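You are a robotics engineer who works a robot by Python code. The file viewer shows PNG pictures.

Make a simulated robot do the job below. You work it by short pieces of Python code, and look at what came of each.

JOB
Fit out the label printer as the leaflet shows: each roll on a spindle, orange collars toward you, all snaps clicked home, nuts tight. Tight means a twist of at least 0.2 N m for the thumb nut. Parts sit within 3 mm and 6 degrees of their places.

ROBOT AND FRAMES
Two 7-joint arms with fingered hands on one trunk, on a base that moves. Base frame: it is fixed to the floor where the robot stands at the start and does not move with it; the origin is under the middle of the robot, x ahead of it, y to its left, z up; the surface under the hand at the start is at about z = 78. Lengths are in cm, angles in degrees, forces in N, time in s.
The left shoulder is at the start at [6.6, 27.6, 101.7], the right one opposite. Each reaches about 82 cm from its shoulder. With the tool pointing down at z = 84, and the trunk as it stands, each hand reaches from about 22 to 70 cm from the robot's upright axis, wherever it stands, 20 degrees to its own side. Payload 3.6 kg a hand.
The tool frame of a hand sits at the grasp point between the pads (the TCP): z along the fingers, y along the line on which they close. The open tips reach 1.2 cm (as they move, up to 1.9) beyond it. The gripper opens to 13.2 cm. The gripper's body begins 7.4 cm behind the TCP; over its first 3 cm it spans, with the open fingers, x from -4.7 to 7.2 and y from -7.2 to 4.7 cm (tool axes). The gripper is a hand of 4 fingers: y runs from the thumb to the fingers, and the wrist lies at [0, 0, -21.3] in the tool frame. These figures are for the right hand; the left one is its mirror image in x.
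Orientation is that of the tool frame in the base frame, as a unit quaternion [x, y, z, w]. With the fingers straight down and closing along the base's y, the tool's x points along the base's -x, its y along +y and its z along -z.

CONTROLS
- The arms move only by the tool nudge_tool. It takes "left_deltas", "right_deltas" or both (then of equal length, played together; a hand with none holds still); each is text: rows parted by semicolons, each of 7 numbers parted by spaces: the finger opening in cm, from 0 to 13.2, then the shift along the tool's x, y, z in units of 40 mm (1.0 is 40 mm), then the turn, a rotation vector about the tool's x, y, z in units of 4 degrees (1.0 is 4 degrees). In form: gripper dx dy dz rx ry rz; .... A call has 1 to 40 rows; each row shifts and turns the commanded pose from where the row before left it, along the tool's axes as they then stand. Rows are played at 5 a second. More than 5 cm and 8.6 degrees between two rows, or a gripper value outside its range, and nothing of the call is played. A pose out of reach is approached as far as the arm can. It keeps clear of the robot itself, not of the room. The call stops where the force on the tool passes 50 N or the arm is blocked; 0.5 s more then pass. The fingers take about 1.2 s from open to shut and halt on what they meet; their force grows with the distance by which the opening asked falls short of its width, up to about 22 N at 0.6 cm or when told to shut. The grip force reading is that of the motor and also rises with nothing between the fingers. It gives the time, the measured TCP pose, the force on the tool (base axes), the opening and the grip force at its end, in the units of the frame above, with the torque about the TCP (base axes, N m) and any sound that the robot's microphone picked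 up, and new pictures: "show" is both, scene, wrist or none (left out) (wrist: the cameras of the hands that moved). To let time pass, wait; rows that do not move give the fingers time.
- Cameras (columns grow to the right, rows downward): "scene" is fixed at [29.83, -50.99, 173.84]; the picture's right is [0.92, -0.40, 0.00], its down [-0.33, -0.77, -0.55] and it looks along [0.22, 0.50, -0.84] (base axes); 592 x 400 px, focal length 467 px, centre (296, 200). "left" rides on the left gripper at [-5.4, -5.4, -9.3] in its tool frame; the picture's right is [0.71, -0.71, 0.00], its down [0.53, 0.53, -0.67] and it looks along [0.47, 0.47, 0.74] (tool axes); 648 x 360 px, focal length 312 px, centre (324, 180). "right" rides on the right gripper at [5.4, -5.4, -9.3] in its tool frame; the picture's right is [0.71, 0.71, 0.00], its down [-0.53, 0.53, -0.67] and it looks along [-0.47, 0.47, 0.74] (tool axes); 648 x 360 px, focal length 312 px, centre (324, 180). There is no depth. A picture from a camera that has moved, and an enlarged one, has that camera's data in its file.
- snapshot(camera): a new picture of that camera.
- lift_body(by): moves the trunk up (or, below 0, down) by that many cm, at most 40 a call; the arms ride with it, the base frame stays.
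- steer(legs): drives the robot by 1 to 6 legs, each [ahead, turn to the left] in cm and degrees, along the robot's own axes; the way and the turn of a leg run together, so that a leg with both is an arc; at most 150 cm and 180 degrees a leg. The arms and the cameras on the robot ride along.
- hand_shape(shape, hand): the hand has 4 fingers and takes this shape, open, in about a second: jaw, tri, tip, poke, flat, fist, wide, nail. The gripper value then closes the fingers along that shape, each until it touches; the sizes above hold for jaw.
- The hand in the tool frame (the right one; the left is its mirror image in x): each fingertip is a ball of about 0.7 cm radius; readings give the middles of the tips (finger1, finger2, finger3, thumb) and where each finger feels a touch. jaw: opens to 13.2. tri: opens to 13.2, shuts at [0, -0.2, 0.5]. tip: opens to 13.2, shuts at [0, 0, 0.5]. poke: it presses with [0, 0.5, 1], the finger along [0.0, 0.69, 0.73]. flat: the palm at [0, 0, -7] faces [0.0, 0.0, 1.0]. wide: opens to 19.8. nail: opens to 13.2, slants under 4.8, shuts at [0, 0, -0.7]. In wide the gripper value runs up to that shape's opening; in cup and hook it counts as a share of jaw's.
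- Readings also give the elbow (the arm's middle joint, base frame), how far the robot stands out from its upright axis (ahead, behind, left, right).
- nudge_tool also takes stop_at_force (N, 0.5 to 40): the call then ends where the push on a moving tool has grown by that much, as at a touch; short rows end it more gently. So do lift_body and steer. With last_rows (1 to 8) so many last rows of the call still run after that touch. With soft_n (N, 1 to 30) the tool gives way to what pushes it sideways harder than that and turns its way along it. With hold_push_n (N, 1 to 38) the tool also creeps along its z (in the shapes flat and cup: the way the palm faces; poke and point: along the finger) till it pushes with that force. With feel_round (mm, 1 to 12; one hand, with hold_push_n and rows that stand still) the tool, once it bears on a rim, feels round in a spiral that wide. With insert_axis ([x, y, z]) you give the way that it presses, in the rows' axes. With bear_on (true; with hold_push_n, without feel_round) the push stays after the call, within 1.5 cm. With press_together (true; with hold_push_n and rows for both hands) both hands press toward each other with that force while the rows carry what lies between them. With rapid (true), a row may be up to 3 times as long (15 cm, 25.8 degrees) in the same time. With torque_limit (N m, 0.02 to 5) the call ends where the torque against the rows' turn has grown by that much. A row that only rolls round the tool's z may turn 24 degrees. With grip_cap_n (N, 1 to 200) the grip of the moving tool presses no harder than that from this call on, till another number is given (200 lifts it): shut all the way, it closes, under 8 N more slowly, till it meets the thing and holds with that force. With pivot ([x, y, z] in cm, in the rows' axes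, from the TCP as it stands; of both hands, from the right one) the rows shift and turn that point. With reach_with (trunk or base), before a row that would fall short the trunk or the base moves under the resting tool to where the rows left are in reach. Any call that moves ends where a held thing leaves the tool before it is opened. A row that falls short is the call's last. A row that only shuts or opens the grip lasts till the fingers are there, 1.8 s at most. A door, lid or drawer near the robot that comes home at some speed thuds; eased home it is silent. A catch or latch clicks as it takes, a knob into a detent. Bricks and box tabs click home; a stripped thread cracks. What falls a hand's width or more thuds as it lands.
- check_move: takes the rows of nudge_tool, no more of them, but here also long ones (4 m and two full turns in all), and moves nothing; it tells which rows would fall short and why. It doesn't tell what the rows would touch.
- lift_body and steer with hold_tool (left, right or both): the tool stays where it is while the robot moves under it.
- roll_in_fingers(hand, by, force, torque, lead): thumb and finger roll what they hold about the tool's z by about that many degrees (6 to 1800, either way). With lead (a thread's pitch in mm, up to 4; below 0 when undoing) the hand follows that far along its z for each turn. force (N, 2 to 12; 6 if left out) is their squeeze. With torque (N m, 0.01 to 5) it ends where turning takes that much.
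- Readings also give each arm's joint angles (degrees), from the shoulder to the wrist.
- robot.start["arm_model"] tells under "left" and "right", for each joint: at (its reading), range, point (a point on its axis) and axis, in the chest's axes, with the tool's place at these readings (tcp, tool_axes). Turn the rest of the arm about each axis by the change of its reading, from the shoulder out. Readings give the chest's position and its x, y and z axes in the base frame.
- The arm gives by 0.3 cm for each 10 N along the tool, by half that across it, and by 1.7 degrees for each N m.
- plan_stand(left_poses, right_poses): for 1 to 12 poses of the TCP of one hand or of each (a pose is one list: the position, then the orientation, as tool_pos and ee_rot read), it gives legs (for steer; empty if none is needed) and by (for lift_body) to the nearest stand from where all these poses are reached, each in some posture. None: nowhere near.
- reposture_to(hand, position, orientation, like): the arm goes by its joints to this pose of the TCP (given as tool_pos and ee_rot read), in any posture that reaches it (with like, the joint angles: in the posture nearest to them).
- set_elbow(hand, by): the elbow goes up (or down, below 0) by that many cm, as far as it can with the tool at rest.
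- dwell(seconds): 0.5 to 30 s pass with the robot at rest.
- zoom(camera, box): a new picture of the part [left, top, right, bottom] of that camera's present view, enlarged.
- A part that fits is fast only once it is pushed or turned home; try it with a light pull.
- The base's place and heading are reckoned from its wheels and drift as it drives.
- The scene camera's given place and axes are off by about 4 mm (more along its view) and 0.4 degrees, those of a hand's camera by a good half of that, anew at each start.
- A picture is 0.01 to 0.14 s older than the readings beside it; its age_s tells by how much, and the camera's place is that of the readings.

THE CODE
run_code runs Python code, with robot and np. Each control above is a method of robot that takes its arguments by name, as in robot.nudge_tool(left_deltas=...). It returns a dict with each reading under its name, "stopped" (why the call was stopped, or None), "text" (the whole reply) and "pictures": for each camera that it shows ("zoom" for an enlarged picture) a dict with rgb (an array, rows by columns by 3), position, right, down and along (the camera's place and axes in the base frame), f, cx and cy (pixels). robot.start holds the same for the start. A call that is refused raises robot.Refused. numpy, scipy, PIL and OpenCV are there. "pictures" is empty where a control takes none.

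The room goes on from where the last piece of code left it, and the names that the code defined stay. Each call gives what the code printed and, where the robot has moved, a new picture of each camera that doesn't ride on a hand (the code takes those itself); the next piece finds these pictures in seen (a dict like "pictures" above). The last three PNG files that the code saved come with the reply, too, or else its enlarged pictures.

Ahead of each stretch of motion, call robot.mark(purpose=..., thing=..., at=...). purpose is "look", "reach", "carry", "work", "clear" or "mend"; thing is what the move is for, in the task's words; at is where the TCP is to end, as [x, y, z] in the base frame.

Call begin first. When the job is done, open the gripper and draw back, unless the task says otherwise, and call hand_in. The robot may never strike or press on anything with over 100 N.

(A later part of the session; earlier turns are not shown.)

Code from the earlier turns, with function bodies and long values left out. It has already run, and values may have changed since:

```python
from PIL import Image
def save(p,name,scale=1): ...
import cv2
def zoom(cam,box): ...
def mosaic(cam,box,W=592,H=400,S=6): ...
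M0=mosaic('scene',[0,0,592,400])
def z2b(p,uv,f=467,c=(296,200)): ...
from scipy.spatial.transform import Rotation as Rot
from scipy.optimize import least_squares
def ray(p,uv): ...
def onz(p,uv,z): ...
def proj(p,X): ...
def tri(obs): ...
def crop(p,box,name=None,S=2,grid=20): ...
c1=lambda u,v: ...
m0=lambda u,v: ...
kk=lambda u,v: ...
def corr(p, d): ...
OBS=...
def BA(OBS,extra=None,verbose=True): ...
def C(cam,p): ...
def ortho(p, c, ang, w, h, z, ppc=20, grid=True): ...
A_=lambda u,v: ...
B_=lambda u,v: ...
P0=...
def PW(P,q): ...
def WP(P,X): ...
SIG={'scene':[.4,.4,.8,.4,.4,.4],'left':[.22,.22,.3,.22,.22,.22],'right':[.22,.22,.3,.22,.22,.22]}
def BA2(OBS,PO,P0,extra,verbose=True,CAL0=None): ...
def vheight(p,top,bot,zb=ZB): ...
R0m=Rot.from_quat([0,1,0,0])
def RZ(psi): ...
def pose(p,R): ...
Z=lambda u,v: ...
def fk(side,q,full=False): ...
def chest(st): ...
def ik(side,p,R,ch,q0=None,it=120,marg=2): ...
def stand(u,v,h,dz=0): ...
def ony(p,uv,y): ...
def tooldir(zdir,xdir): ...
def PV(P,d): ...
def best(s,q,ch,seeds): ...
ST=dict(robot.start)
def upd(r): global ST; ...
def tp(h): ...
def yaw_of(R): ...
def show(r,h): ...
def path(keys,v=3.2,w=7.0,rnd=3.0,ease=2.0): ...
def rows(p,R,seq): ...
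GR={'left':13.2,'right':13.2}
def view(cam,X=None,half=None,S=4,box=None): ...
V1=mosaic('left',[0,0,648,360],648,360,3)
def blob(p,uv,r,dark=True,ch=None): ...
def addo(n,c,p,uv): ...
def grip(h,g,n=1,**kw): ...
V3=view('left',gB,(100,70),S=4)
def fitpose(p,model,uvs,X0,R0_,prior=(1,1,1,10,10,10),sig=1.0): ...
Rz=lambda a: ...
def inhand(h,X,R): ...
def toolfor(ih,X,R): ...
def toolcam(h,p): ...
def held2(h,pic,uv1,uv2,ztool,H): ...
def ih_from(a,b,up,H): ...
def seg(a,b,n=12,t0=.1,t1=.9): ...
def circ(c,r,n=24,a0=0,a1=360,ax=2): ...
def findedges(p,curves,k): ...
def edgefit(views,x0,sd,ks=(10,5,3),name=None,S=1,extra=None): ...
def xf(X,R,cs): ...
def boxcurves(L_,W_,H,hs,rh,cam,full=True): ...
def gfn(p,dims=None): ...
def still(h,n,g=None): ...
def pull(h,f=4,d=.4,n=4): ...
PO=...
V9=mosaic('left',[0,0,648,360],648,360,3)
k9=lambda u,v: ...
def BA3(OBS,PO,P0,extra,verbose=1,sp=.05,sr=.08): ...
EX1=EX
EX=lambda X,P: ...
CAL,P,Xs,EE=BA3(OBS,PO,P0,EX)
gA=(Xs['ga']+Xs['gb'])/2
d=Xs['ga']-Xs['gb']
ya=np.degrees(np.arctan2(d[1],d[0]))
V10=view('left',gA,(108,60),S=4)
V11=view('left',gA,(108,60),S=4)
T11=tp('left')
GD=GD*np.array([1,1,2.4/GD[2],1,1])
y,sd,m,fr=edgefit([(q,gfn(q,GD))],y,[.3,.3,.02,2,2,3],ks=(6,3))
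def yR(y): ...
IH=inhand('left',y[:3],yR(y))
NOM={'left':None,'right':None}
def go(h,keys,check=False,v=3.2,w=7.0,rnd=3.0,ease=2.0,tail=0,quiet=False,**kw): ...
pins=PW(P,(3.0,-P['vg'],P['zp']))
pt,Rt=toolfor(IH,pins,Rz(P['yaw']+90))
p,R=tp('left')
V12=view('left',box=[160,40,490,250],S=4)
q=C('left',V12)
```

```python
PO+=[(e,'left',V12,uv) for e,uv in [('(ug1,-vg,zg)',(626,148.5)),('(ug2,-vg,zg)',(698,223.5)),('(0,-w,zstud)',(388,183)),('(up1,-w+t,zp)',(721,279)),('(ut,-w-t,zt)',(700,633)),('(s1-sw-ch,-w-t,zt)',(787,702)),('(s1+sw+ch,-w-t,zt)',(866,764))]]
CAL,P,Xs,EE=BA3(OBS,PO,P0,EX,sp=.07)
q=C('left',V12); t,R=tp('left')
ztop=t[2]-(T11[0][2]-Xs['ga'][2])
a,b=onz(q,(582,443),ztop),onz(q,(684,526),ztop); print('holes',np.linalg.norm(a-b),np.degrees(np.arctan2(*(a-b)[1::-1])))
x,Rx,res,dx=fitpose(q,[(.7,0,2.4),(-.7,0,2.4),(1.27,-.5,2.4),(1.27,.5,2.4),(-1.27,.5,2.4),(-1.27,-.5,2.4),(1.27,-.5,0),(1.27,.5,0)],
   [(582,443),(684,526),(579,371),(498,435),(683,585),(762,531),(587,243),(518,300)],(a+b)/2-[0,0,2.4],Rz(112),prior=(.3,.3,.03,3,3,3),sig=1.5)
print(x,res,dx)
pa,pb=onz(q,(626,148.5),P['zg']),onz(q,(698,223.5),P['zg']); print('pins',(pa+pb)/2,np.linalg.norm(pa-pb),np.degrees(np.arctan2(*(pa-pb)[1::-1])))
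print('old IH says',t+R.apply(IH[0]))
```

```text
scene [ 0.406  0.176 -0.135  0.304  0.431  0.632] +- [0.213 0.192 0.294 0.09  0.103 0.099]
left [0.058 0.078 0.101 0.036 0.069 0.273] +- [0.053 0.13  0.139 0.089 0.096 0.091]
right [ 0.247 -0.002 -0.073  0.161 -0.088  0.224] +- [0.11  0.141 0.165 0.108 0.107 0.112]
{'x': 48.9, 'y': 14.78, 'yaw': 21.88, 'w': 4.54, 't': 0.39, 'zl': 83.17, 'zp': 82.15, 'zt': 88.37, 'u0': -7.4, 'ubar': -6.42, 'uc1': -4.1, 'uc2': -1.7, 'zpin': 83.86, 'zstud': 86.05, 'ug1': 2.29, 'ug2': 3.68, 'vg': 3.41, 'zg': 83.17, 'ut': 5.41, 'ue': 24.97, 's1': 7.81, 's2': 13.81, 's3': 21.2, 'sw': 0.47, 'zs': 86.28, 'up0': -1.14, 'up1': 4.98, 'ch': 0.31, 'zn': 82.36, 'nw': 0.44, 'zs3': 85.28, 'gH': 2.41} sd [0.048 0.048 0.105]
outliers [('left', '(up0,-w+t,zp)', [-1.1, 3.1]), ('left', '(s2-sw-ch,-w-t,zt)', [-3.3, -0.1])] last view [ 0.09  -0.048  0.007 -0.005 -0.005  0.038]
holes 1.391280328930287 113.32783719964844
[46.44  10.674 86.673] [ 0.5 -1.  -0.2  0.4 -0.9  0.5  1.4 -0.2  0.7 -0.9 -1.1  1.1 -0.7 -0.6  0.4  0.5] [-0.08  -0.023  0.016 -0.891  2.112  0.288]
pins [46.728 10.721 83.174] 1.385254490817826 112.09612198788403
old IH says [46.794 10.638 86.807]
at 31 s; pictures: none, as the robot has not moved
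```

```python
def align(pa,pb):
    s=pb['f']/pa['f']; M=np.array([[s,0,pb['cx']-s*pa['cx']],[0,s,pb['cy']-s*pa['cy']]],np.float32)
    return cv2.warpAffine(pa['rgb'],M,pb['rgb'].shape[1::-1])
A=align(V11,V12); B=V12['rgb']; C3=align(V3,V12)
Image.fromarray(np.hstack([im[220:620,440:840] for im in (A,B,C3)])).resize((1800,600),Image.BICUBIC).save('a.png')
print(T11[0],T11[1].as_quat(),V11['position'],V11['right'])
print(T11[1].inv().apply(V11['position']-T11[0]),tp('left')[1].inv().apply(V12['position']-tp('left')[0]))
```

```text
[51.4  46.75 81.47] [ 0.968 -0.25   0.001  0.002] [49.44 54.15 90.85] [0.96  0.279 0.001]
[-5.271 -5.494 -9.414] [-5.425 -5.309 -9.249]
at 31 s; pictures: a.png
```

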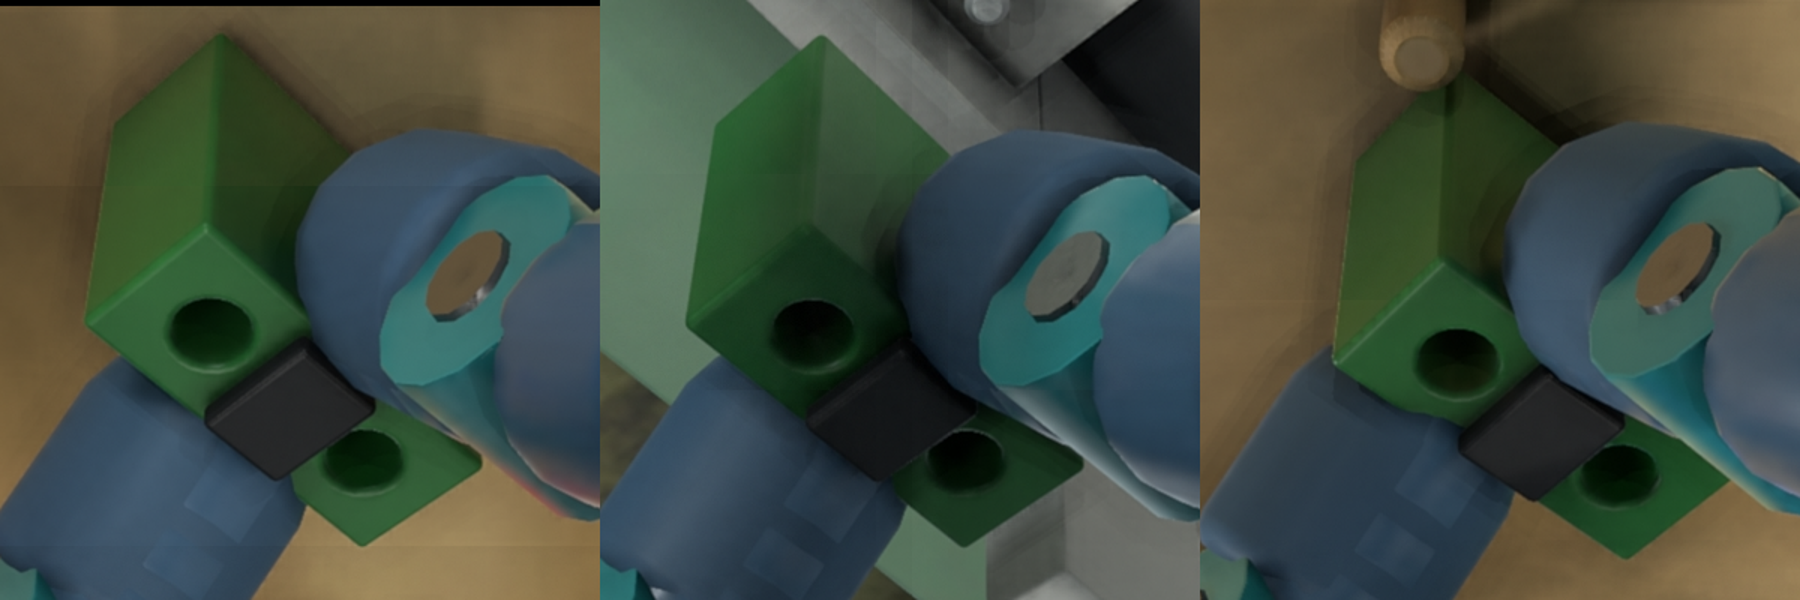

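```python
def camR(p):
    U,_,Vt=np.linalg.svd(np.array([p['right'],p['down'],p['along']]).T); return Rot.from_matrix(U@Vt)
def mount(h):
    s=-1 if h=='left' else 1; pos=np.array([5.4*s,-5.4,-9.3]); right=np.array([1,s,0])/np.sqrt(2); a=np.radians(41.95)
    along=np.array([-s*np.sin(a)/np.sqrt(2),np.sin(a)/np.sqrt(2),np.cos(a)]); return pos,Rot.from_matrix(np.array([right,np.cross(along,right),along]).T)
def camtool(h,p):
    pos,Rm=mount(h); R=camR(p)*Rm.inv(); return np.array(p['position'])-R.apply(pos),R
rd={'ML0':((33.59,25.27,104.75),None,0),'V1':((50.53,29.87,88.08),(50.75,30,88),47.03),'V2':((50.78,29.83,81.44),(50.726,29.848,81.43),46.01),'V4':((53.32,13.23,89.26),(53.32,13.356,89.3),109.38),
 'V5':((53.1,13.69,86.0),(53.09,13.55,85.98),109.7),'V6':((53.2,13.38,85.48),(53.155,13.513,85.48),108.55),'V7':((53.19,13.33,84.45),None,108.71),'V8':((53.18,13.32,84.54),None,108.71),'V9':((51.42,47.08,85.91),(51.364,46.886,86),149.26),
 'V10':((51.4,46.76,81.46),(51.373,46.952,81.47),151.04),'V12':((46.72,10.57,89.11),(46.799,10.661,89.2),115.16)}
for n,(m,T,yw) in rd.items():
    p=globals()[n]; t,R=camtool('left',p); E=EE.get(id(p)); 
    print(n,'cam-read',t-m,'yaw %.2f'%(yaw_of(R)-yw),'z',R.apply([0,0,1])[:2],'| read-target',None if T is None else np.array(m)-T,'| BA shift',None if E is None else camR(p).apply(E[:3]))
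```

```text
ML0 cam-read [-0.096  0.104 -0.039] yaw -0.02 z [-0.001  0.001] | read-target None | BA shift [ 0.004 -0.035  0.019]
V1 cam-read [-0.03   0.023  0.077] yaw -0.08 z [0.    0.002] | read-target [-0.22 -0.13  0.08] | BA shift [-0.011  0.016  0.021]
V2 cam-read [-0.032  0.038 -0.007] yaw 0.00 z [ 0.004 -0.002] | read-target [ 0.054 -0.018  0.01 ] | BA shift [-0.054  0.057  0.094]
V4 cam-read [0.04  0.004 0.168] yaw -0.11 z [0.002 0.007] | read-target [ 0.    -0.126 -0.04 ] | BA shift [ 0.01   0.022 -0.055]
V5 cam-read [ 0.056 -0.038  0.046] yaw -0.05 z [0.008 0.003] | read-target [0.01 0.14 0.02] | BA shift [-0.025 -0.007  0.011]
V6 cam-read [-0.065  0.068  0.194] yaw 0.15 z [-0.004 -0.003] | read-target [ 0.045 -0.133  0.   ] | BA shift [ 0.109  0.022 -0.054]
V7 cam-read [-0.028  0.104  0.002] yaw 0.03 z [-0.011 -0.01 ] | read-target None | BA shift None
V8 cam-read [0.045 0.183 0.026] yaw 0.14 z [-0.013 -0.009] | read-target None | BA shift [-0.062 -0.055  0.008]
V9 cam-read [ 0.089 -0.16   0.197] yaw 0.03 z [-0.001 -0.001] | read-target [ 0.056  0.194 -0.09 ] | BA shift [ 0.007  0.002 -0.013]
V10 cam-read [0.194 0.038 0.108] yaw 0.18 z [ 0.002 -0.003] | read-target [ 0.027 -0.192 -0.01 ] | BA shift [-0.053 -0.024  0.012]
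V12 cam-read [-0.118 -0.026 -0.034] yaw -0.09 z [-0.029 -0.015] | read-target [-0.079 -0.091 -0.09 ] | BA shift [ 0.094 -0.002 -0.04 ]
at 31 s; pictures: none, as the robot has not moved
```

```python
ALPHA=.2
def go(h,keys,check=False,v=3.2,w=7.0,rnd=3.0,ease=2.0,tail=0,quiet=False,**kw):
    p,R=NOM[h] or tp(h); ks=[(p,R,GR[h])]
    for k in keys:
        ks.append((np.array(k[0],float),k[1] if len(k)>1 and k[1] is not None else ks[-1][1],k[2] if len(k)>2 else ks[-1][2]))
    seq=path(ks,v,w,rnd,ease); seq+=[seq[-1]]*tail
    txt=rows(p,R,seq)
    if check:
        print(len(seq),'rows:',robot.check_move(**{h+'_deltas':txt})['text'].split('\n')[0]); return seq
    r=upd(robot.nudge_tool(**{h+'_deltas':txt},**kw)); GR[h]=seq[-1][2]
    p2,R2=best_pose(h); e=p2-ks[-1][0]; er=(R2*ks[-1][1].inv()).as_rotvec()
    al=1 if (r['stopped'] or np.linalg.norm(e)>.4 or 'hold_push_n' in kw or 'soft_n' in kw) else (.6 if FRESH[h] else .3)
    NOM[h]=(ks[-1][0]+al*e,Rot.from_rotvec(max(al,.6)*er)*ks[-1][1]); FRESH[h]=(al==1)
    if not quiet:
        show(r,h); print('   err',e,np.degrees(er),'rows',len(seq),'q',ST[h+'_joint angles'])
    return r
FRESH={'left':False,'right':True}
def best_pose(h):
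    t,R=tp(h); t2,R2=camtool(h,robot.snapshot(camera=h)['pictures'][h])
    return (t+t2)/2,Rot.from_rotvec((R2*R.inv()).as_rotvec()/2)*R
def renom(h): NOM[h]=best_pose(h); FRESH[h]=True
def ihpic(h,pic,X,R):
    t,Rt=camtool(h,pic); return Rt.inv().apply(np.array(X)-t),Rt.inv()*R
def aim(h,pic,ih,X,R):
    """tool pose to command so that the held part gets to (X,R), both as seen in pic (taken at the present pose)"""
    t,Rt=camtool(h,pic); pt,Rn=toolfor(ih,X,R); pn,Rnom=NOM[h]
    return pt+(pn-t),Rn
def press(h,f=18,feel=3,n=5,**kw):
    z0=tp(h)[0]
    r=upd(robot.nudge_tool(**{h+'_deltas':still(h,n)},hold_push_n=f,**({'feel_round':feel} if feel else {}),**kw)); show(r,h); renom(h); print('   moved',tp(h)[0]-z0); return r
tc,Rc=camtool('left',V12)
x,Rx,res,dx=fitpose(q,[(.7,0,2.4),(-.7,0,2.4),(1.27,-.5,2.4),(1.27,.5,2.4),(-1.27,.5,2.4),(-1.27,-.5,2.4),(1.27,-.5,0),(1.27,.5,0)],
   [(582,443),(684,526),(579,371),(498,435),(683,585),(762,531),(587,243),(518,300)],np.r_[x[:2],tc[2]-.1-2.4],Rc*R0m.inv()*Rz(-3),prior=(.3,.3,.03,1,1,3),sig=1.5)
IH=ihpic('left',V12,x,Rx); print(IH[0],dx)
tgt=np.r_[((pa+pb)/2)[:2],P['zp']]
pt,Rt=aim('left',V12,IH,tgt,Rz(P['yaw']+90)); print(pt,yaw_of(Rt),Rt.apply([0,0,1]))
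robot.mark(purpose='carry',thing='second green guide',at=pt.tolist())
r=go('left',[(pt+[0,0,3],Rt),(pt+[0,0,1.2],Rt)],v=1.5)
robot.mark(purpose='work',thing='second green guide',at=pt.tolist())
r=press('left',18,3); print(NOM['left'][0]-pt)
V13=view('left',pins+[0,0,1.5],(108,60),S=4); save(V13,'a.png')
```

```text
[-0.167  0.038  2.456] [-0.013 -0.031  0.047  0.064  0.393  0.243]
[46.981 10.668 84.692] 114.6254383589218 [ 0.007 -0.001 -1.   ]
t 32.0 stop None | pos [47.02 10.74 85.91] uv [ 3.046 -3.25 ] yaw 114.75 z [ 0.01   0.001 -1.   ] F [-0.3, 0.3, 0.4] T [0.0, 0.01, 0.0] gap 0.81 gf 16.0
   > left_touch: [-, [0.01, 0.57, 0.44], -, [0.0, -0.52, 0.56]]
   > left joints allow a turn about the tool's z of: [270.0, -70.0]
   err [-0.008 -0.033 -0.004] [ 0.166 -0.124  0.063] rows 5 q [100.1, 45.2, -75.9, 98.0, -80.0, 88.8, 98.3]
t 34.9 stop stopped in row 5 (left hand): it sank and bears again, or is held from two sides; the commanded pose is now the measured one | pos [46.87 10.53 84.28] uv [ 3.185 -3.467] yaw 114.59 z [ 0.013 -0.001 -1.   ] F [-0.6, -0.2, 4.0] T [0.01, 0.0, 0.02] gap 0.99 gf 15.8
   > left_mean force: [0.13, -0.71, 5.83]
   > left_touch: [-, [-0.07, 0.58, 0.42], -, [-0.01, -0.54, 0.43]]
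   > right_mean force: [-0.17, -0.13, 0.32]
   > left joints allow a turn about the tool's z of: [270.0, -70.0]
   > the left tool went since the first touch: [0.03, -0.11, -0.15]
   > heard: snap
   > stopped in row 5 (left hand): it sank and bears again, or is held from two sides; the commanded pose is now the measured one
   moved [-0.15 -0.21 -1.63]
[-0.044 -0.079 -0.297]
at 35 s; pictures: scene, a.png
```

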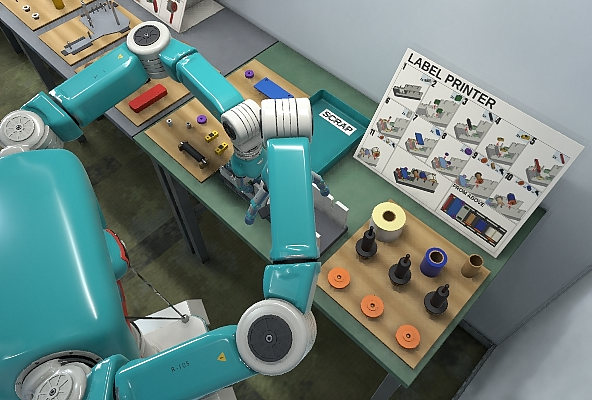

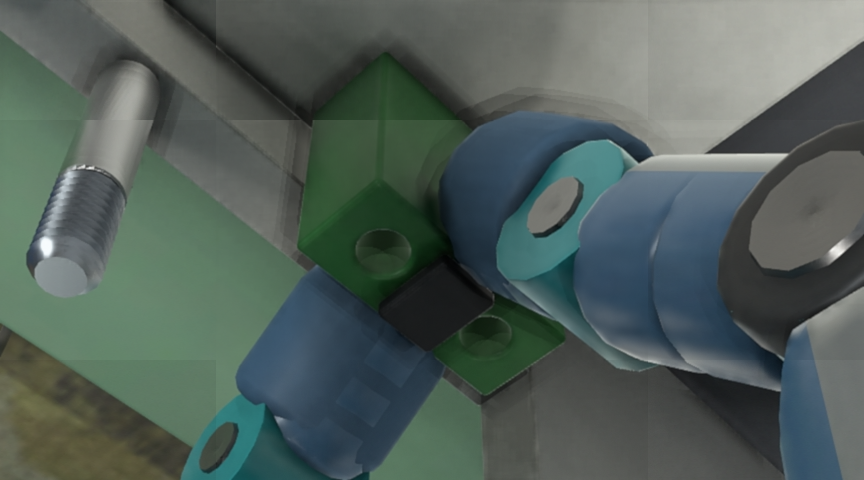

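```python
def pull(h,f=4,d=.5,n=4):
    p,R=tp(h); f0=ST[h+'_contact_force'][2]
    r=upd(robot.nudge_tool(**{h+'_deltas':'; '.join(['%.2f 0 0 %.4f 0 0 0'%(GR[h],-d/n/4)]*n+['%.2f 0 0 0 0 0 0'%GR[h]]*2)},stop_at_force=f+max(f0,0)+1)); show(r,h); print('   rose',tp(h)[0]-p)
    ok=r['stopped'] is not None or (r.get(h+'_mean force') or r[h+'_contact_force'])[2]<-1.5
    return ok
ok=pull('left'); print('holds',ok)
q1=corr(V1,CAL['left']+EE[id(V1)]); S0=C('scene',M0)
e1=tri([(q1,(1160,654)),(S0,c1(827,1300))]); e2=tri([(q1,(830,730)),(S0,c1(533,1051))]); print(e1,e2,WP(P,e1[0]),WP(P,e2[0]))
rc=(e1[0]+e2[0])/2
if ok:
    p,R=tp('left')
    robot.mark(purpose='clear',thing='second green guide',at=(p+[0,0,6]).tolist())
    r=grip('left',2.2); renom('left'); p,R=NOM['left']
    g=rc+PV(P,(-1.3,0,0))
    robot.mark(purpose='reach',thing='roller',at=g.tolist())
    r=go('left',[(p+[0,0,6],R,2.4),([g[0]+1,g[1]-3,89.5],RZ(112),3.4),([g[0],g[1],86.5],RZ(112),3.4)])
    V14=mosaic('left',[0,0,648,360],648,360,3); save(V14,'a.png',.75)
```

```text
t 36.2 stop None | pos [46.97 10.6  84.48] uv [ 3.157 -3.349] yaw 114.59 z [ 0.013 -0.001 -1.   ] F [-2.2, -0.9, -4.0] T [0.05, 0.04, 0.0] gap 0.92 gf 16.3
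   > left_mean force: [-2.55, 0.06, -3.14]
   > left_touch: [-, [-0.01, 0.73, 0.36], -, [0.07, -0.39, 0.41]]
   > right_mean force: [0.23, 0.36, 0.51]
   > left joints allow a turn about the tool's z of: [270.0, -70.0]
   rose [0.1  0.07 0.2 ]
holds True
(array([39.085, 24.354, 80.731]), [0.061, 0.061]) (array([35.424, 33.481, 80.723]), [0.036, 0.036]) [-12.545  -5.541  80.731] [-22.378  -5.537  80.723]
t 38.2 stop None | pos [46.94 10.61 84.5 ] uv [ 3.136 -3.373] yaw 114.75 z [ 0.015 -0.002 -1.   ] F [0.1, 0.2, -0.1] T [-0.01, 0.01, -0.04] gap 2.03 gf 0.0
   > left_mean force: [-0.39, -0.65, 0.24]
   > right_mean force: [0.05, 0.12, 0.22]
   > left joints allow a turn about the tool's z of: [270.0, -70.0]
   tips [[-9.4, 0.0, -0.71], [0.04, 1.69, 0.58], [9.51, -0.01, -0.84], [-0.05, -1.73, 0.57]]
t 41.0 stop None | pos [36.89 30.22 86.6 ] uv [-18.806  -5.392] yaw 111.92 z [ 0.005 -0.003 -1.   ] F [0.7, 0.3, -0.1] T [-0.02, 0.01, -0.02] gap 3.15 gf 0.0
   > left joints allow a turn about the tool's z of: [260.0, -90.0]
   err [0.149 0.128 0.107] [-0.204 -0.267 -0.035] rows 12 q [88.3, 86.9, -68.3, 129.4, -75.4, 87.3, 84.6]
at 41 s; pictures: scene, a.png
```

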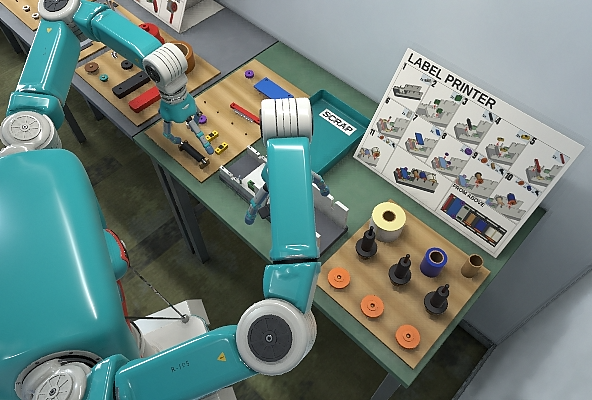

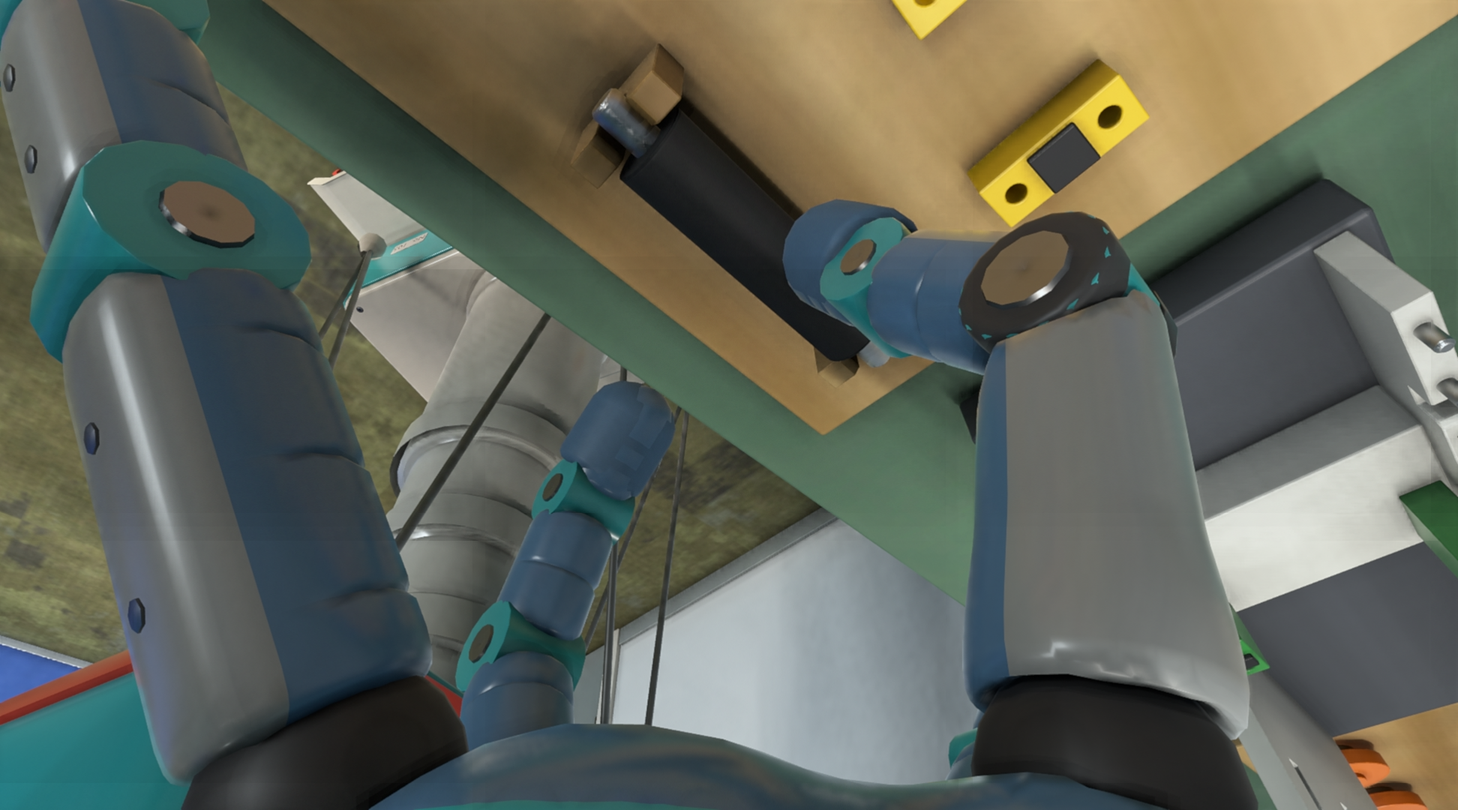

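```python
def cylcurves(c,a,r,t0,t1,cam,ends=(1,1),sil=True,n=20):
    a=np.array(a,float); a/=np.linalg.norm(a); c=np.array(c,float); d=cam-c; e1=d-a*(d@a); D=np.linalg.norm(e1); e1/=D; e2=np.cross(a,e1); ph=np.arccos(r/D); cs=[]
    if sil:
        for s in(-1,1):
            o=r*(np.cos(ph)*e1+s*np.sin(ph)*e2); cs.append(seg(c+a*t0+o,c+a*t1+o,n,.05,.95))
    for t,s,on in((t0,-1,ends[0]),(t1,1,ends[1])):
        if not on: continue
        vis=(d@a-t)*s>0; an=np.linspace(-np.pi,np.pi,2*n,endpoint=False) if vis else np.linspace(-ph*.92,ph*.92,2*n)
        cs.append(c+a*t+r*(np.cos(an)[:,None]*e1+np.sin(an)[:,None]*e2))
    return cs
def rfn(p):
    def fn(x):
        a=np.array([np.cos(np.radians(x[3])),np.sin(np.radians(x[3])),0])
        return cylcurves(x[:3],a,x[4],-x[5],x[5],p['position'])+cylcurves(x[:3],a,x[6],x[5]+.1,x[7],p['position'],(0,1),n=6)+cylcurves(x[:3],a,x[6],-x[7],-x[5]-.1,p['position'],(1,0),n=6)
    return fn
q14=C('left',V14)
x,sd,m,fr=edgefit([(q14,rfn(q14)),(q1,rfn(q1)),(S0,rfn(S0))],[*rc,111.9,.9,3.7,.38,4.93],[.2,.2,.2,2,.2,.3,.1,.1],ks=(14,7,3),name='a.png',S=1.5); print(x,sd,m,fr,WP(P,x[:3])); RO=x
```

```text
[ 37.357  28.938  80.641 111.548   0.981   3.603   0.212   4.902] [0.005 0.004 0.007 0.07  0.005 0.005 0.006 0.006] 0.7566095029046553 0.6825396825396826 [-17.442  -5.436  80.641]
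at 41 s; pictures: a.png
```

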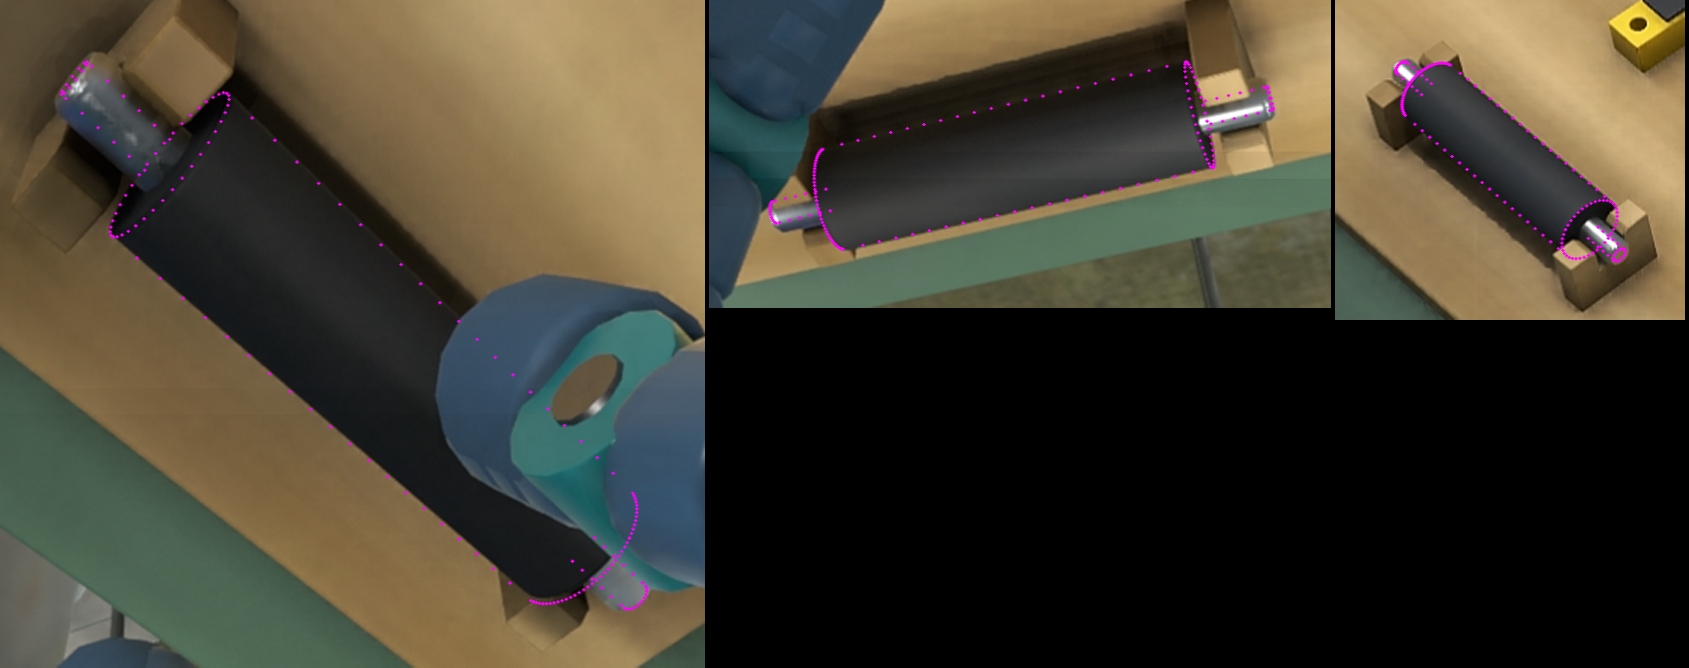

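```python
rc=np.array([37.32,28.93,80.7]); g=rc+PV(P,(-1.25,0,0))+[0,0,.7]
robot.mark(purpose='reach',thing='roller',at=g.tolist())
r=go('left',[(g,RZ(111.8),3.1)],v=2.0)
r=grip('left',0,1,grip_cap_n=10)
V15=view('left',box=[150,20,500,300],S=3); tg=(NOM['left'][0]+best_pose('left')[0])/2
q=C('left',V15); tc,Rc=camtool('left',V15)
def rfn2(p):
    def fn(x):
        a=np.array([np.cos(np.radians(x[3])),np.sin(np.radians(x[3])),np.radians(x[4])])
        return cylcurves(x[:3],a,.96,-3.6,3.6,p['position'])+cylcurves(x[:3],a,.36,3.7,4.92,p['position'],(0,1),n=6)
    return fn
x,sd,m,fr=edgefit([(q,rfn2(q))],[*(rc+tc-tg),111.9,0],[.2,.2,.02,2,.3],ks=(14,7,3),name='a.png',S=1); print(x,m,fr)
IH=ihpic('left',V15,x[:3],Rz(x[3])); print(IH[0],tg)
```

```text
t 42.3 stop None | pos [36.95 30.03 81.48] uv [-18.607  -5.407] yaw 111.60 z [ 0.001 -0.003 -1.   ] F [0.7, -0.7, -0.5] T [-0.01, -0.03, -0.02] gap 2.98 gf 0.0
   > left joints allow a turn about the tool's z of: [250.0, -80.0]
   err [ 0.051 -0.089  0.068] [-0.09   0.008 -0.239] rows 5 q [83.1, 84.7, -73.0, 130.8, -83.3, 81.4, 85.9]
t 43.8 stop None | pos [36.95 30.05 81.44] uv [-18.626  -5.4  ] yaw 111.60 z [ 0.002 -0.001 -1.   ] F [0.1, -0.5, 0.5] T [-0.03, -0.02, 0.01] gap 1.37 gf 9.7
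   > left_mean force: [-0.04, -0.23, 0.44]
   > left_touch: [-, [-0.01, 0.98, 0.6], -, [0.0, -0.97, 0.61]]
   > right_mean force: [0.01, 0.0, 0.13]
   > left joints allow a turn about the tool's z of: [250.0, -80.0]
   tips [[-8.44, 0.04, 0.14], [0.02, 1.32, 0.53], [8.78, -0.03, -0.34], [-0.03, -1.13, 0.47]]
[ 37.319  28.82   80.538 111.931   0.097] 0.537585038634544 0.7847222222222222
[ 1.27  -0.002  0.866] [36.885 30.044 81.421]
at 44 s; pictures: scene, a.png
```

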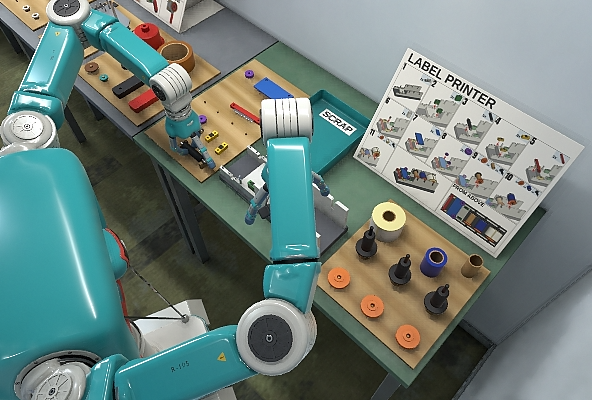

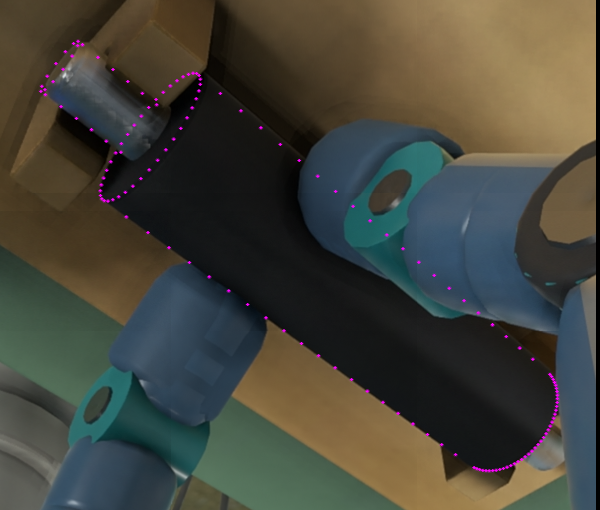

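```python
un=(P['uc1']+P['uc2'])/2
seat=PW(P,(un,0,P['zn']+.35)); pt,Rt=toolfor(IH,seat,Rz(P['yaw'])); print(pt,yaw_of(Rt))
p,R=NOM['left']
robot.mark(purpose='carry',thing='roller',at=pt.tolist())
r=go('left',[(p+[0,0,3.5],R),([p[0]+3,p[1]-3,88.8],RZ(75)),([pt[0]-.5,pt[1]+1.5,88.8],Rt),([pt[0],pt[1],86.5],Rt)])
V16=mosaic('left',[0,0,648,360],648,360,3)
def overlay(q,pts,name,sc=1,box=None):
    a=q['rgb'].copy()
    for u in proj(q,np.array(pts)): cv2.circle(a,(int(u[0]*16),int(u[1]*16)),30,(255,0,255),-1,cv2.LINE_AA,4)
    if box: a=a[box[1]:box[3],box[0]:box[2]]
    Image.fromarray(a).resize((int(a.shape[1]*sc),int(a.shape[0]*sc)),Image.LANCZOS).save(name)
def keypts(): return [PW(P,(P[u],s*P['w'],P['zpin'])) for u in('ubar','uc1','uc2') for s in(-1,1)]+[PW(P,(0,s*P['w'],P['zstud'])) for s in(-1,1)]
overlay(C('left',V16),keypts(),'a.png')
print(proj(C('left',V16),np.array(keypts())).round(0).tolist())
```

```text
[49.003 17.935 83.574] 21.491113933272164
t 47.6 stop None | pos [49.14 17.96 86.47] uv [-2.865  1.408] yaw 21.68 z [-0.005  0.003 -1.   ] F [0.3, 0.4, 0.2] T [0.02, 0.02, -0.02] gap 1.38 gf 9.8
   > left_touch: [-, [-0.05, 0.97, 0.61], -, [0.06, -0.86, 0.76]]
   > left joints allow a turn about the tool's z of: [160.0, -180.0]
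   err [ 0.097  0.089 -0.029] [0.123 0.189 0.217] rows 17 q [93.1, 53.5, -68.3, 97.3, -82.4, 94.7, -4.2]
[[1061.0, 669.0], [655.0, 392.0], [1155.0, 611.0], [747.0, 291.0], [1267.0, 542.0], [860.0, 165.0], [1402.0, 581.0], [951.0, 124.0]]
at 48 s; pictures: scene, a.png
```

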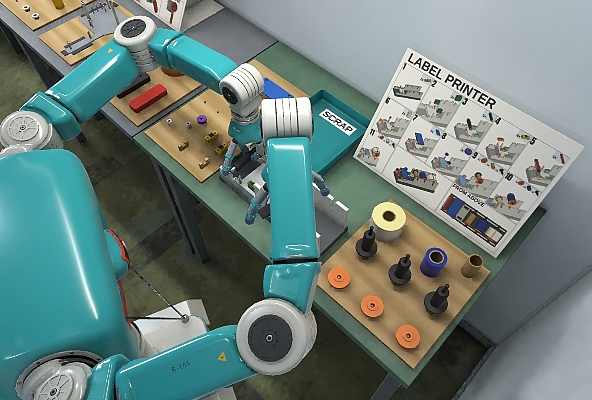

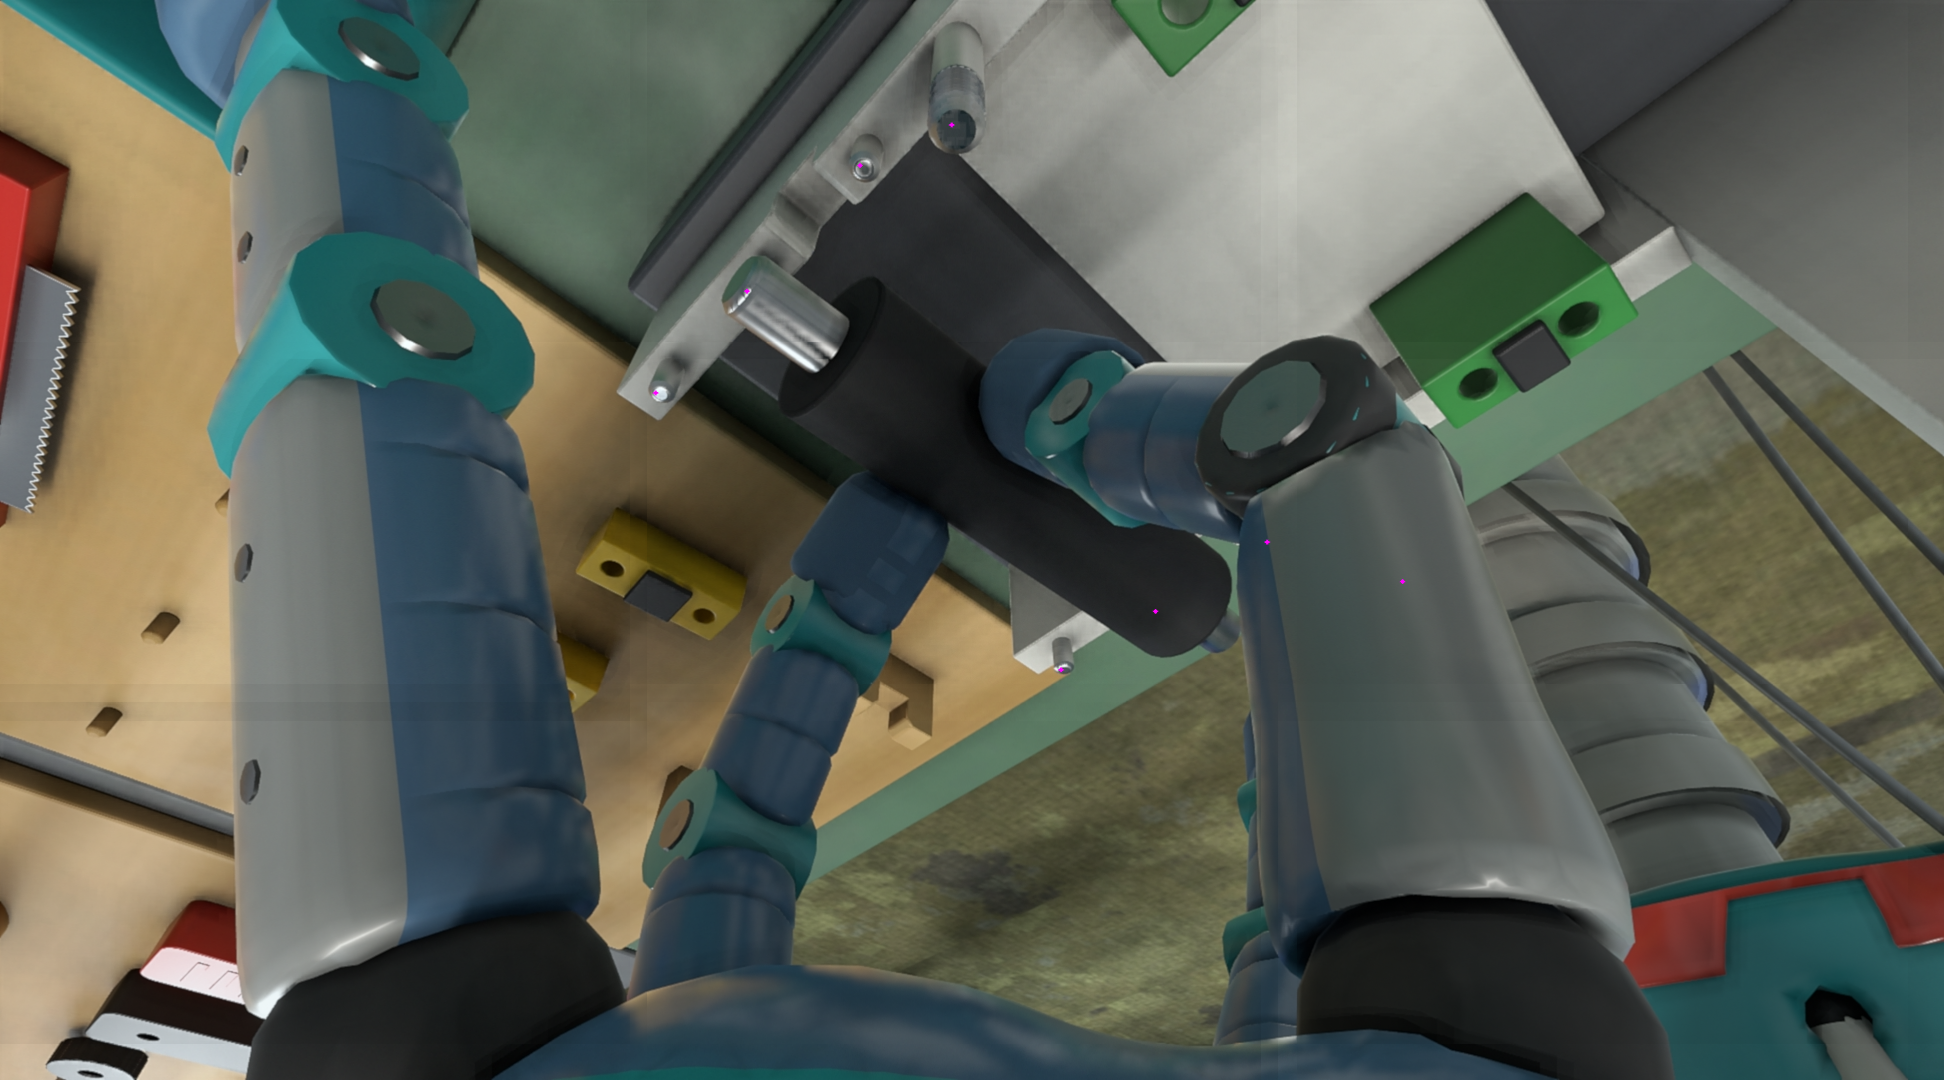

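```python
def locate(cam,pic,obs,verbose=True):
    """per-picture pose correction from printer features; returns the corrected camera and the shift"""
    W=np.array([PW(P,eval(e,{},P)) if isinstance(e,str) else e for e,_ in obs]); uv=np.array([u for _,u in obs],float)
    f=lambda d:np.r_[(proj(corr(pic,CAL[cam]+d),W)-uv).ravel()/1.3,d/np.array([.07]*3+[.1]*3)]
    s=least_squares(f,np.zeros(6),loss='soft_l1'); sh=camR(pic).apply(s.x[:3])
    if verbose: print('picture shift',sh,s.x[3:],'res',s.fun[:-6].round(1))
    q=corr(pic,CAL[cam]+s.x); raw=corr(pic,s.x)
    return q,raw
ob=[('(ubar,w,zpin)',(659.5,394)),('(ubar,-w,zpin)',(1063,669)),('(uc2,w,zpin)',(863,168)),('(0,w,zstud)',(955,128)),('(ug1,-vg,zp+gH)',(1478,383)),('(ug2,-vg,zp+gH)',(1579,318)),('(u0,w+t,zl)',(617,391)),('(u0,w-t,zl)',(660,419))]
q,raw=locate('left',V16,ob); PO+=[(e,'left',V16,uv) for e,uv in ob[:6]]
tc,Rc=camtool('left',raw); X=tc+Rc.apply(IH[0]); a=(Rc*IH[1]).apply([1,0,0])
x,sd,m,fr=edgefit([(q,rfn2(q))],[*X,np.degrees(np.arctan2(a[1],a[0])),np.degrees(a[2])],[.1,.1,.05,1,3],ks=(14,7,3),name='a.png',S=1); print(X,a,x,m,fr,WP(P,x[:3]))
```

```text
picture shift [ 0.05  -0.001  0.039] [-0.028 -0.133  0.014] res [ 0.5 -0.5  0.4 -0.1  0.6 -0.6  0.3 -0.5  0.1 -0.2 -0.7  1.  -0.9  0.6 -1.   1.1]
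[47.934 17.645 85.651] [ 0.927  0.375 -0.001] [48.071 17.602 85.762 20.418  3.924] 1.005685480332981 0.625 [-2.93   0.282 85.762]
at 48 s; pictures: a.png
```

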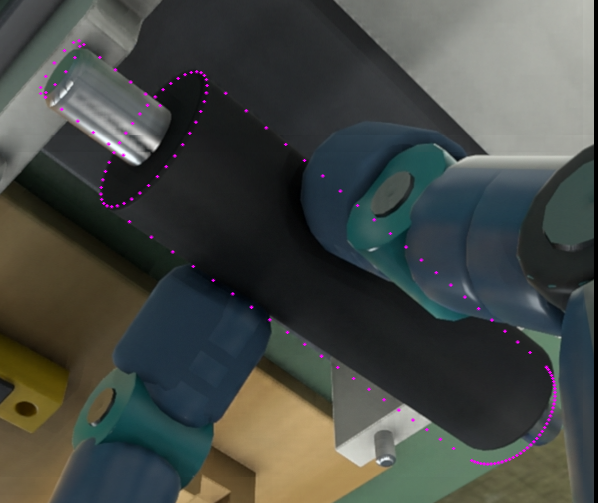

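```python
def ih_tilt(ih,ang,piv=(0,0,.6)):
    Rr=Rot.from_euler('y',ang,degrees=True); piv=np.array(piv); return piv+Rr.apply(ih[0]-piv),Rr*ih[1]
def fn(x):
    ih=ih_tilt((IH[0]+[x[1],x[2],0],IH[1]),x[0]); X=tc+Rc.apply(ih[0]); a=(Rc*ih[1]).apply([1,0,0])
    return cylcurves(X,a,.96,-3.6,3.6,q['position'])+cylcurves(X,a,.36,3.7,4.92,q['position'],(0,1),n=6)
x,sd,m,fr=edgefit([(q,fn)],[-4.2,0,0],[2,.05,.05],ks=(10,6,3),name='a.png'); print(x,m,fr)
ih=ih_tilt((IH[0]+[x[1],x[2],0],IH[1]),x[0]); print((Rc*ih[1]).apply([1,0,0]))
pt,Rt=aim('left',raw,ih,seat,Rz(P['yaw'])); print(pt,yaw_of(Rt),Rt.apply([0,0,1]))
robot.mark(purpose='carry',thing='roller',at=pt.tolist())
r=go('left',[(pt+[0,0,1.8],Rt),(pt+[0,0,-.35],Rt)],v=.8,stop_at_force=3,rnd=.5)
print(NOM['left'][0]-pt)
V17=view('left',box=[150,20,500,300],S=3); save(V17,'b.png')
```

```text
[-5.069 -0.057 -0.05 ] 0.835433524877248 0.7222222222222222
[0.924 0.373 0.087]
[48.896 17.827 83.548] 21.492065787765462 [-0.083 -0.032 -0.996]
t 49.8 stop stopped in row 7 (left hand): the force on the tool changed by as much as was asked; the commanded pose now lies on the row's line, as far along as the tool got | pos [48.9  17.73 83.71] uv [-2.741  1.099] yaw 21.59 z [-0.086 -0.031 -0.996] F [-0.7, -0.4, 3.0] T [-0.01, 0.01, 0.01] gap 1.35 gf 4.8
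   > left_touch: [-, [-0.01, 0.93, 0.78], -, [-0.07, -0.83, 0.74]]
   > left joints allow a turn about the tool's z of: [160.0, -180.0]
   > stopped in row 7 (left hand): the force on the tool changed by as much as was asked; the commanded pose now lies on the row's line, as far along as the tool got
   err [-0.007 -0.     0.514] [0.133 0.198 0.135] rows 7 q [89.7, 52.1, -69.5, 94.3, -80.7, 92.9, -7.0]
[-0.007 -0.     0.164]
at 50 s; pictures: scene, a.png, b.png
```

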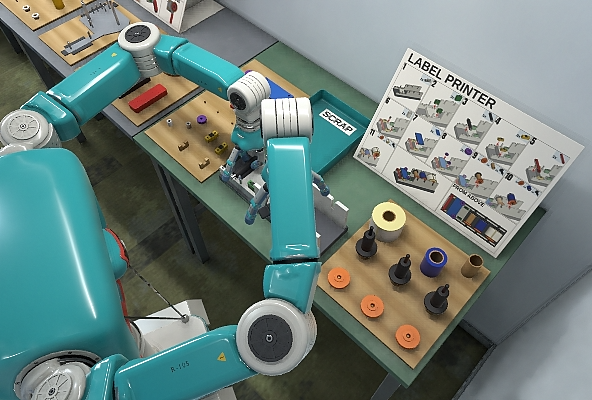

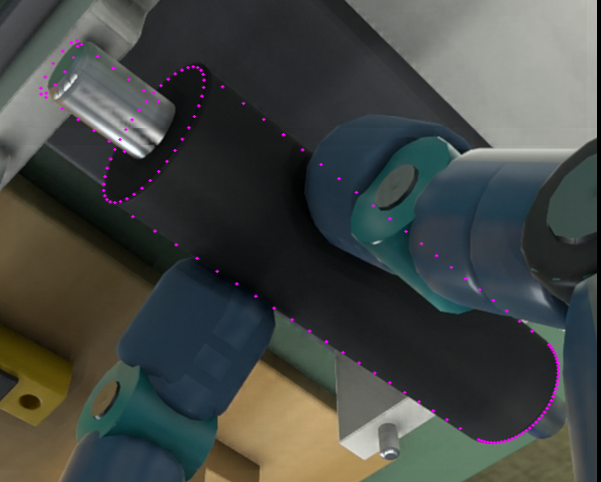

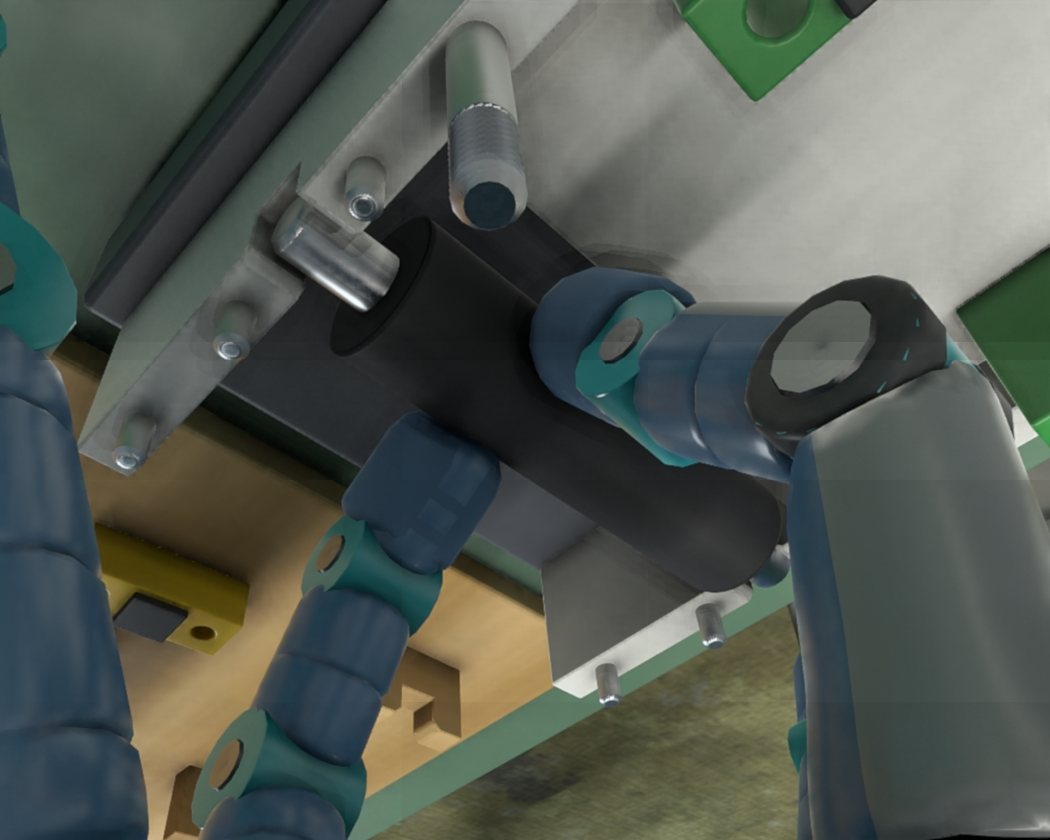

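```python
ob=[('(ubar,w,zpin)',(126.5,461)),('(uc1,w,zpin)',(230,350)),('(uc2,w,zpin)',(362.5,207)),('(0,w,zstud)',(490,205)),('(ubar,-w,zpin)',(610,702)),('(uc1,-w,zpin)',(714,642))]
q,raw=locate('left',V17,ob); PO+=[(e,'left',V17,uv) for e,uv in ob]
def fn(x):
    X=PW(P,x[:3]); a=PV(P,(np.radians(x[3]),1,np.radians(x[4])))
    return cylcurves(X,a,x[5],-x[6],x[6],q['position'])+cylcurves(X,a,.34,3.7,4.9,q['position'],(0,0),n=8)
x,sd,m,fr=edgefit([(q,fn)],[un,-.15,82.8,0,0,.97,3.6],[.1,.3,.2,1,2,.02,.03],ks=(12,6,3),name='a.png',S=1.5); print(x,m,fr)
z=view('scene',PW(P,(-3,-2,83)),(49,33),S=6); save(z,'b.png',2)
```

```text
picture shift [-0.032  0.039 -0.011] [-0.033  0.023  0.065] res [ 0.2 -0.2  0.2 -0.3  0.7 -0.2 -0.8  0.2 -0.6 -0.   0.3  1.1]
[-2.913 -0.117 82.798 -0.134 -0.208  0.976  3.555] 0.5110028489899886 0.7573529411764706
at 50 s; pictures: a.png, b.png
```

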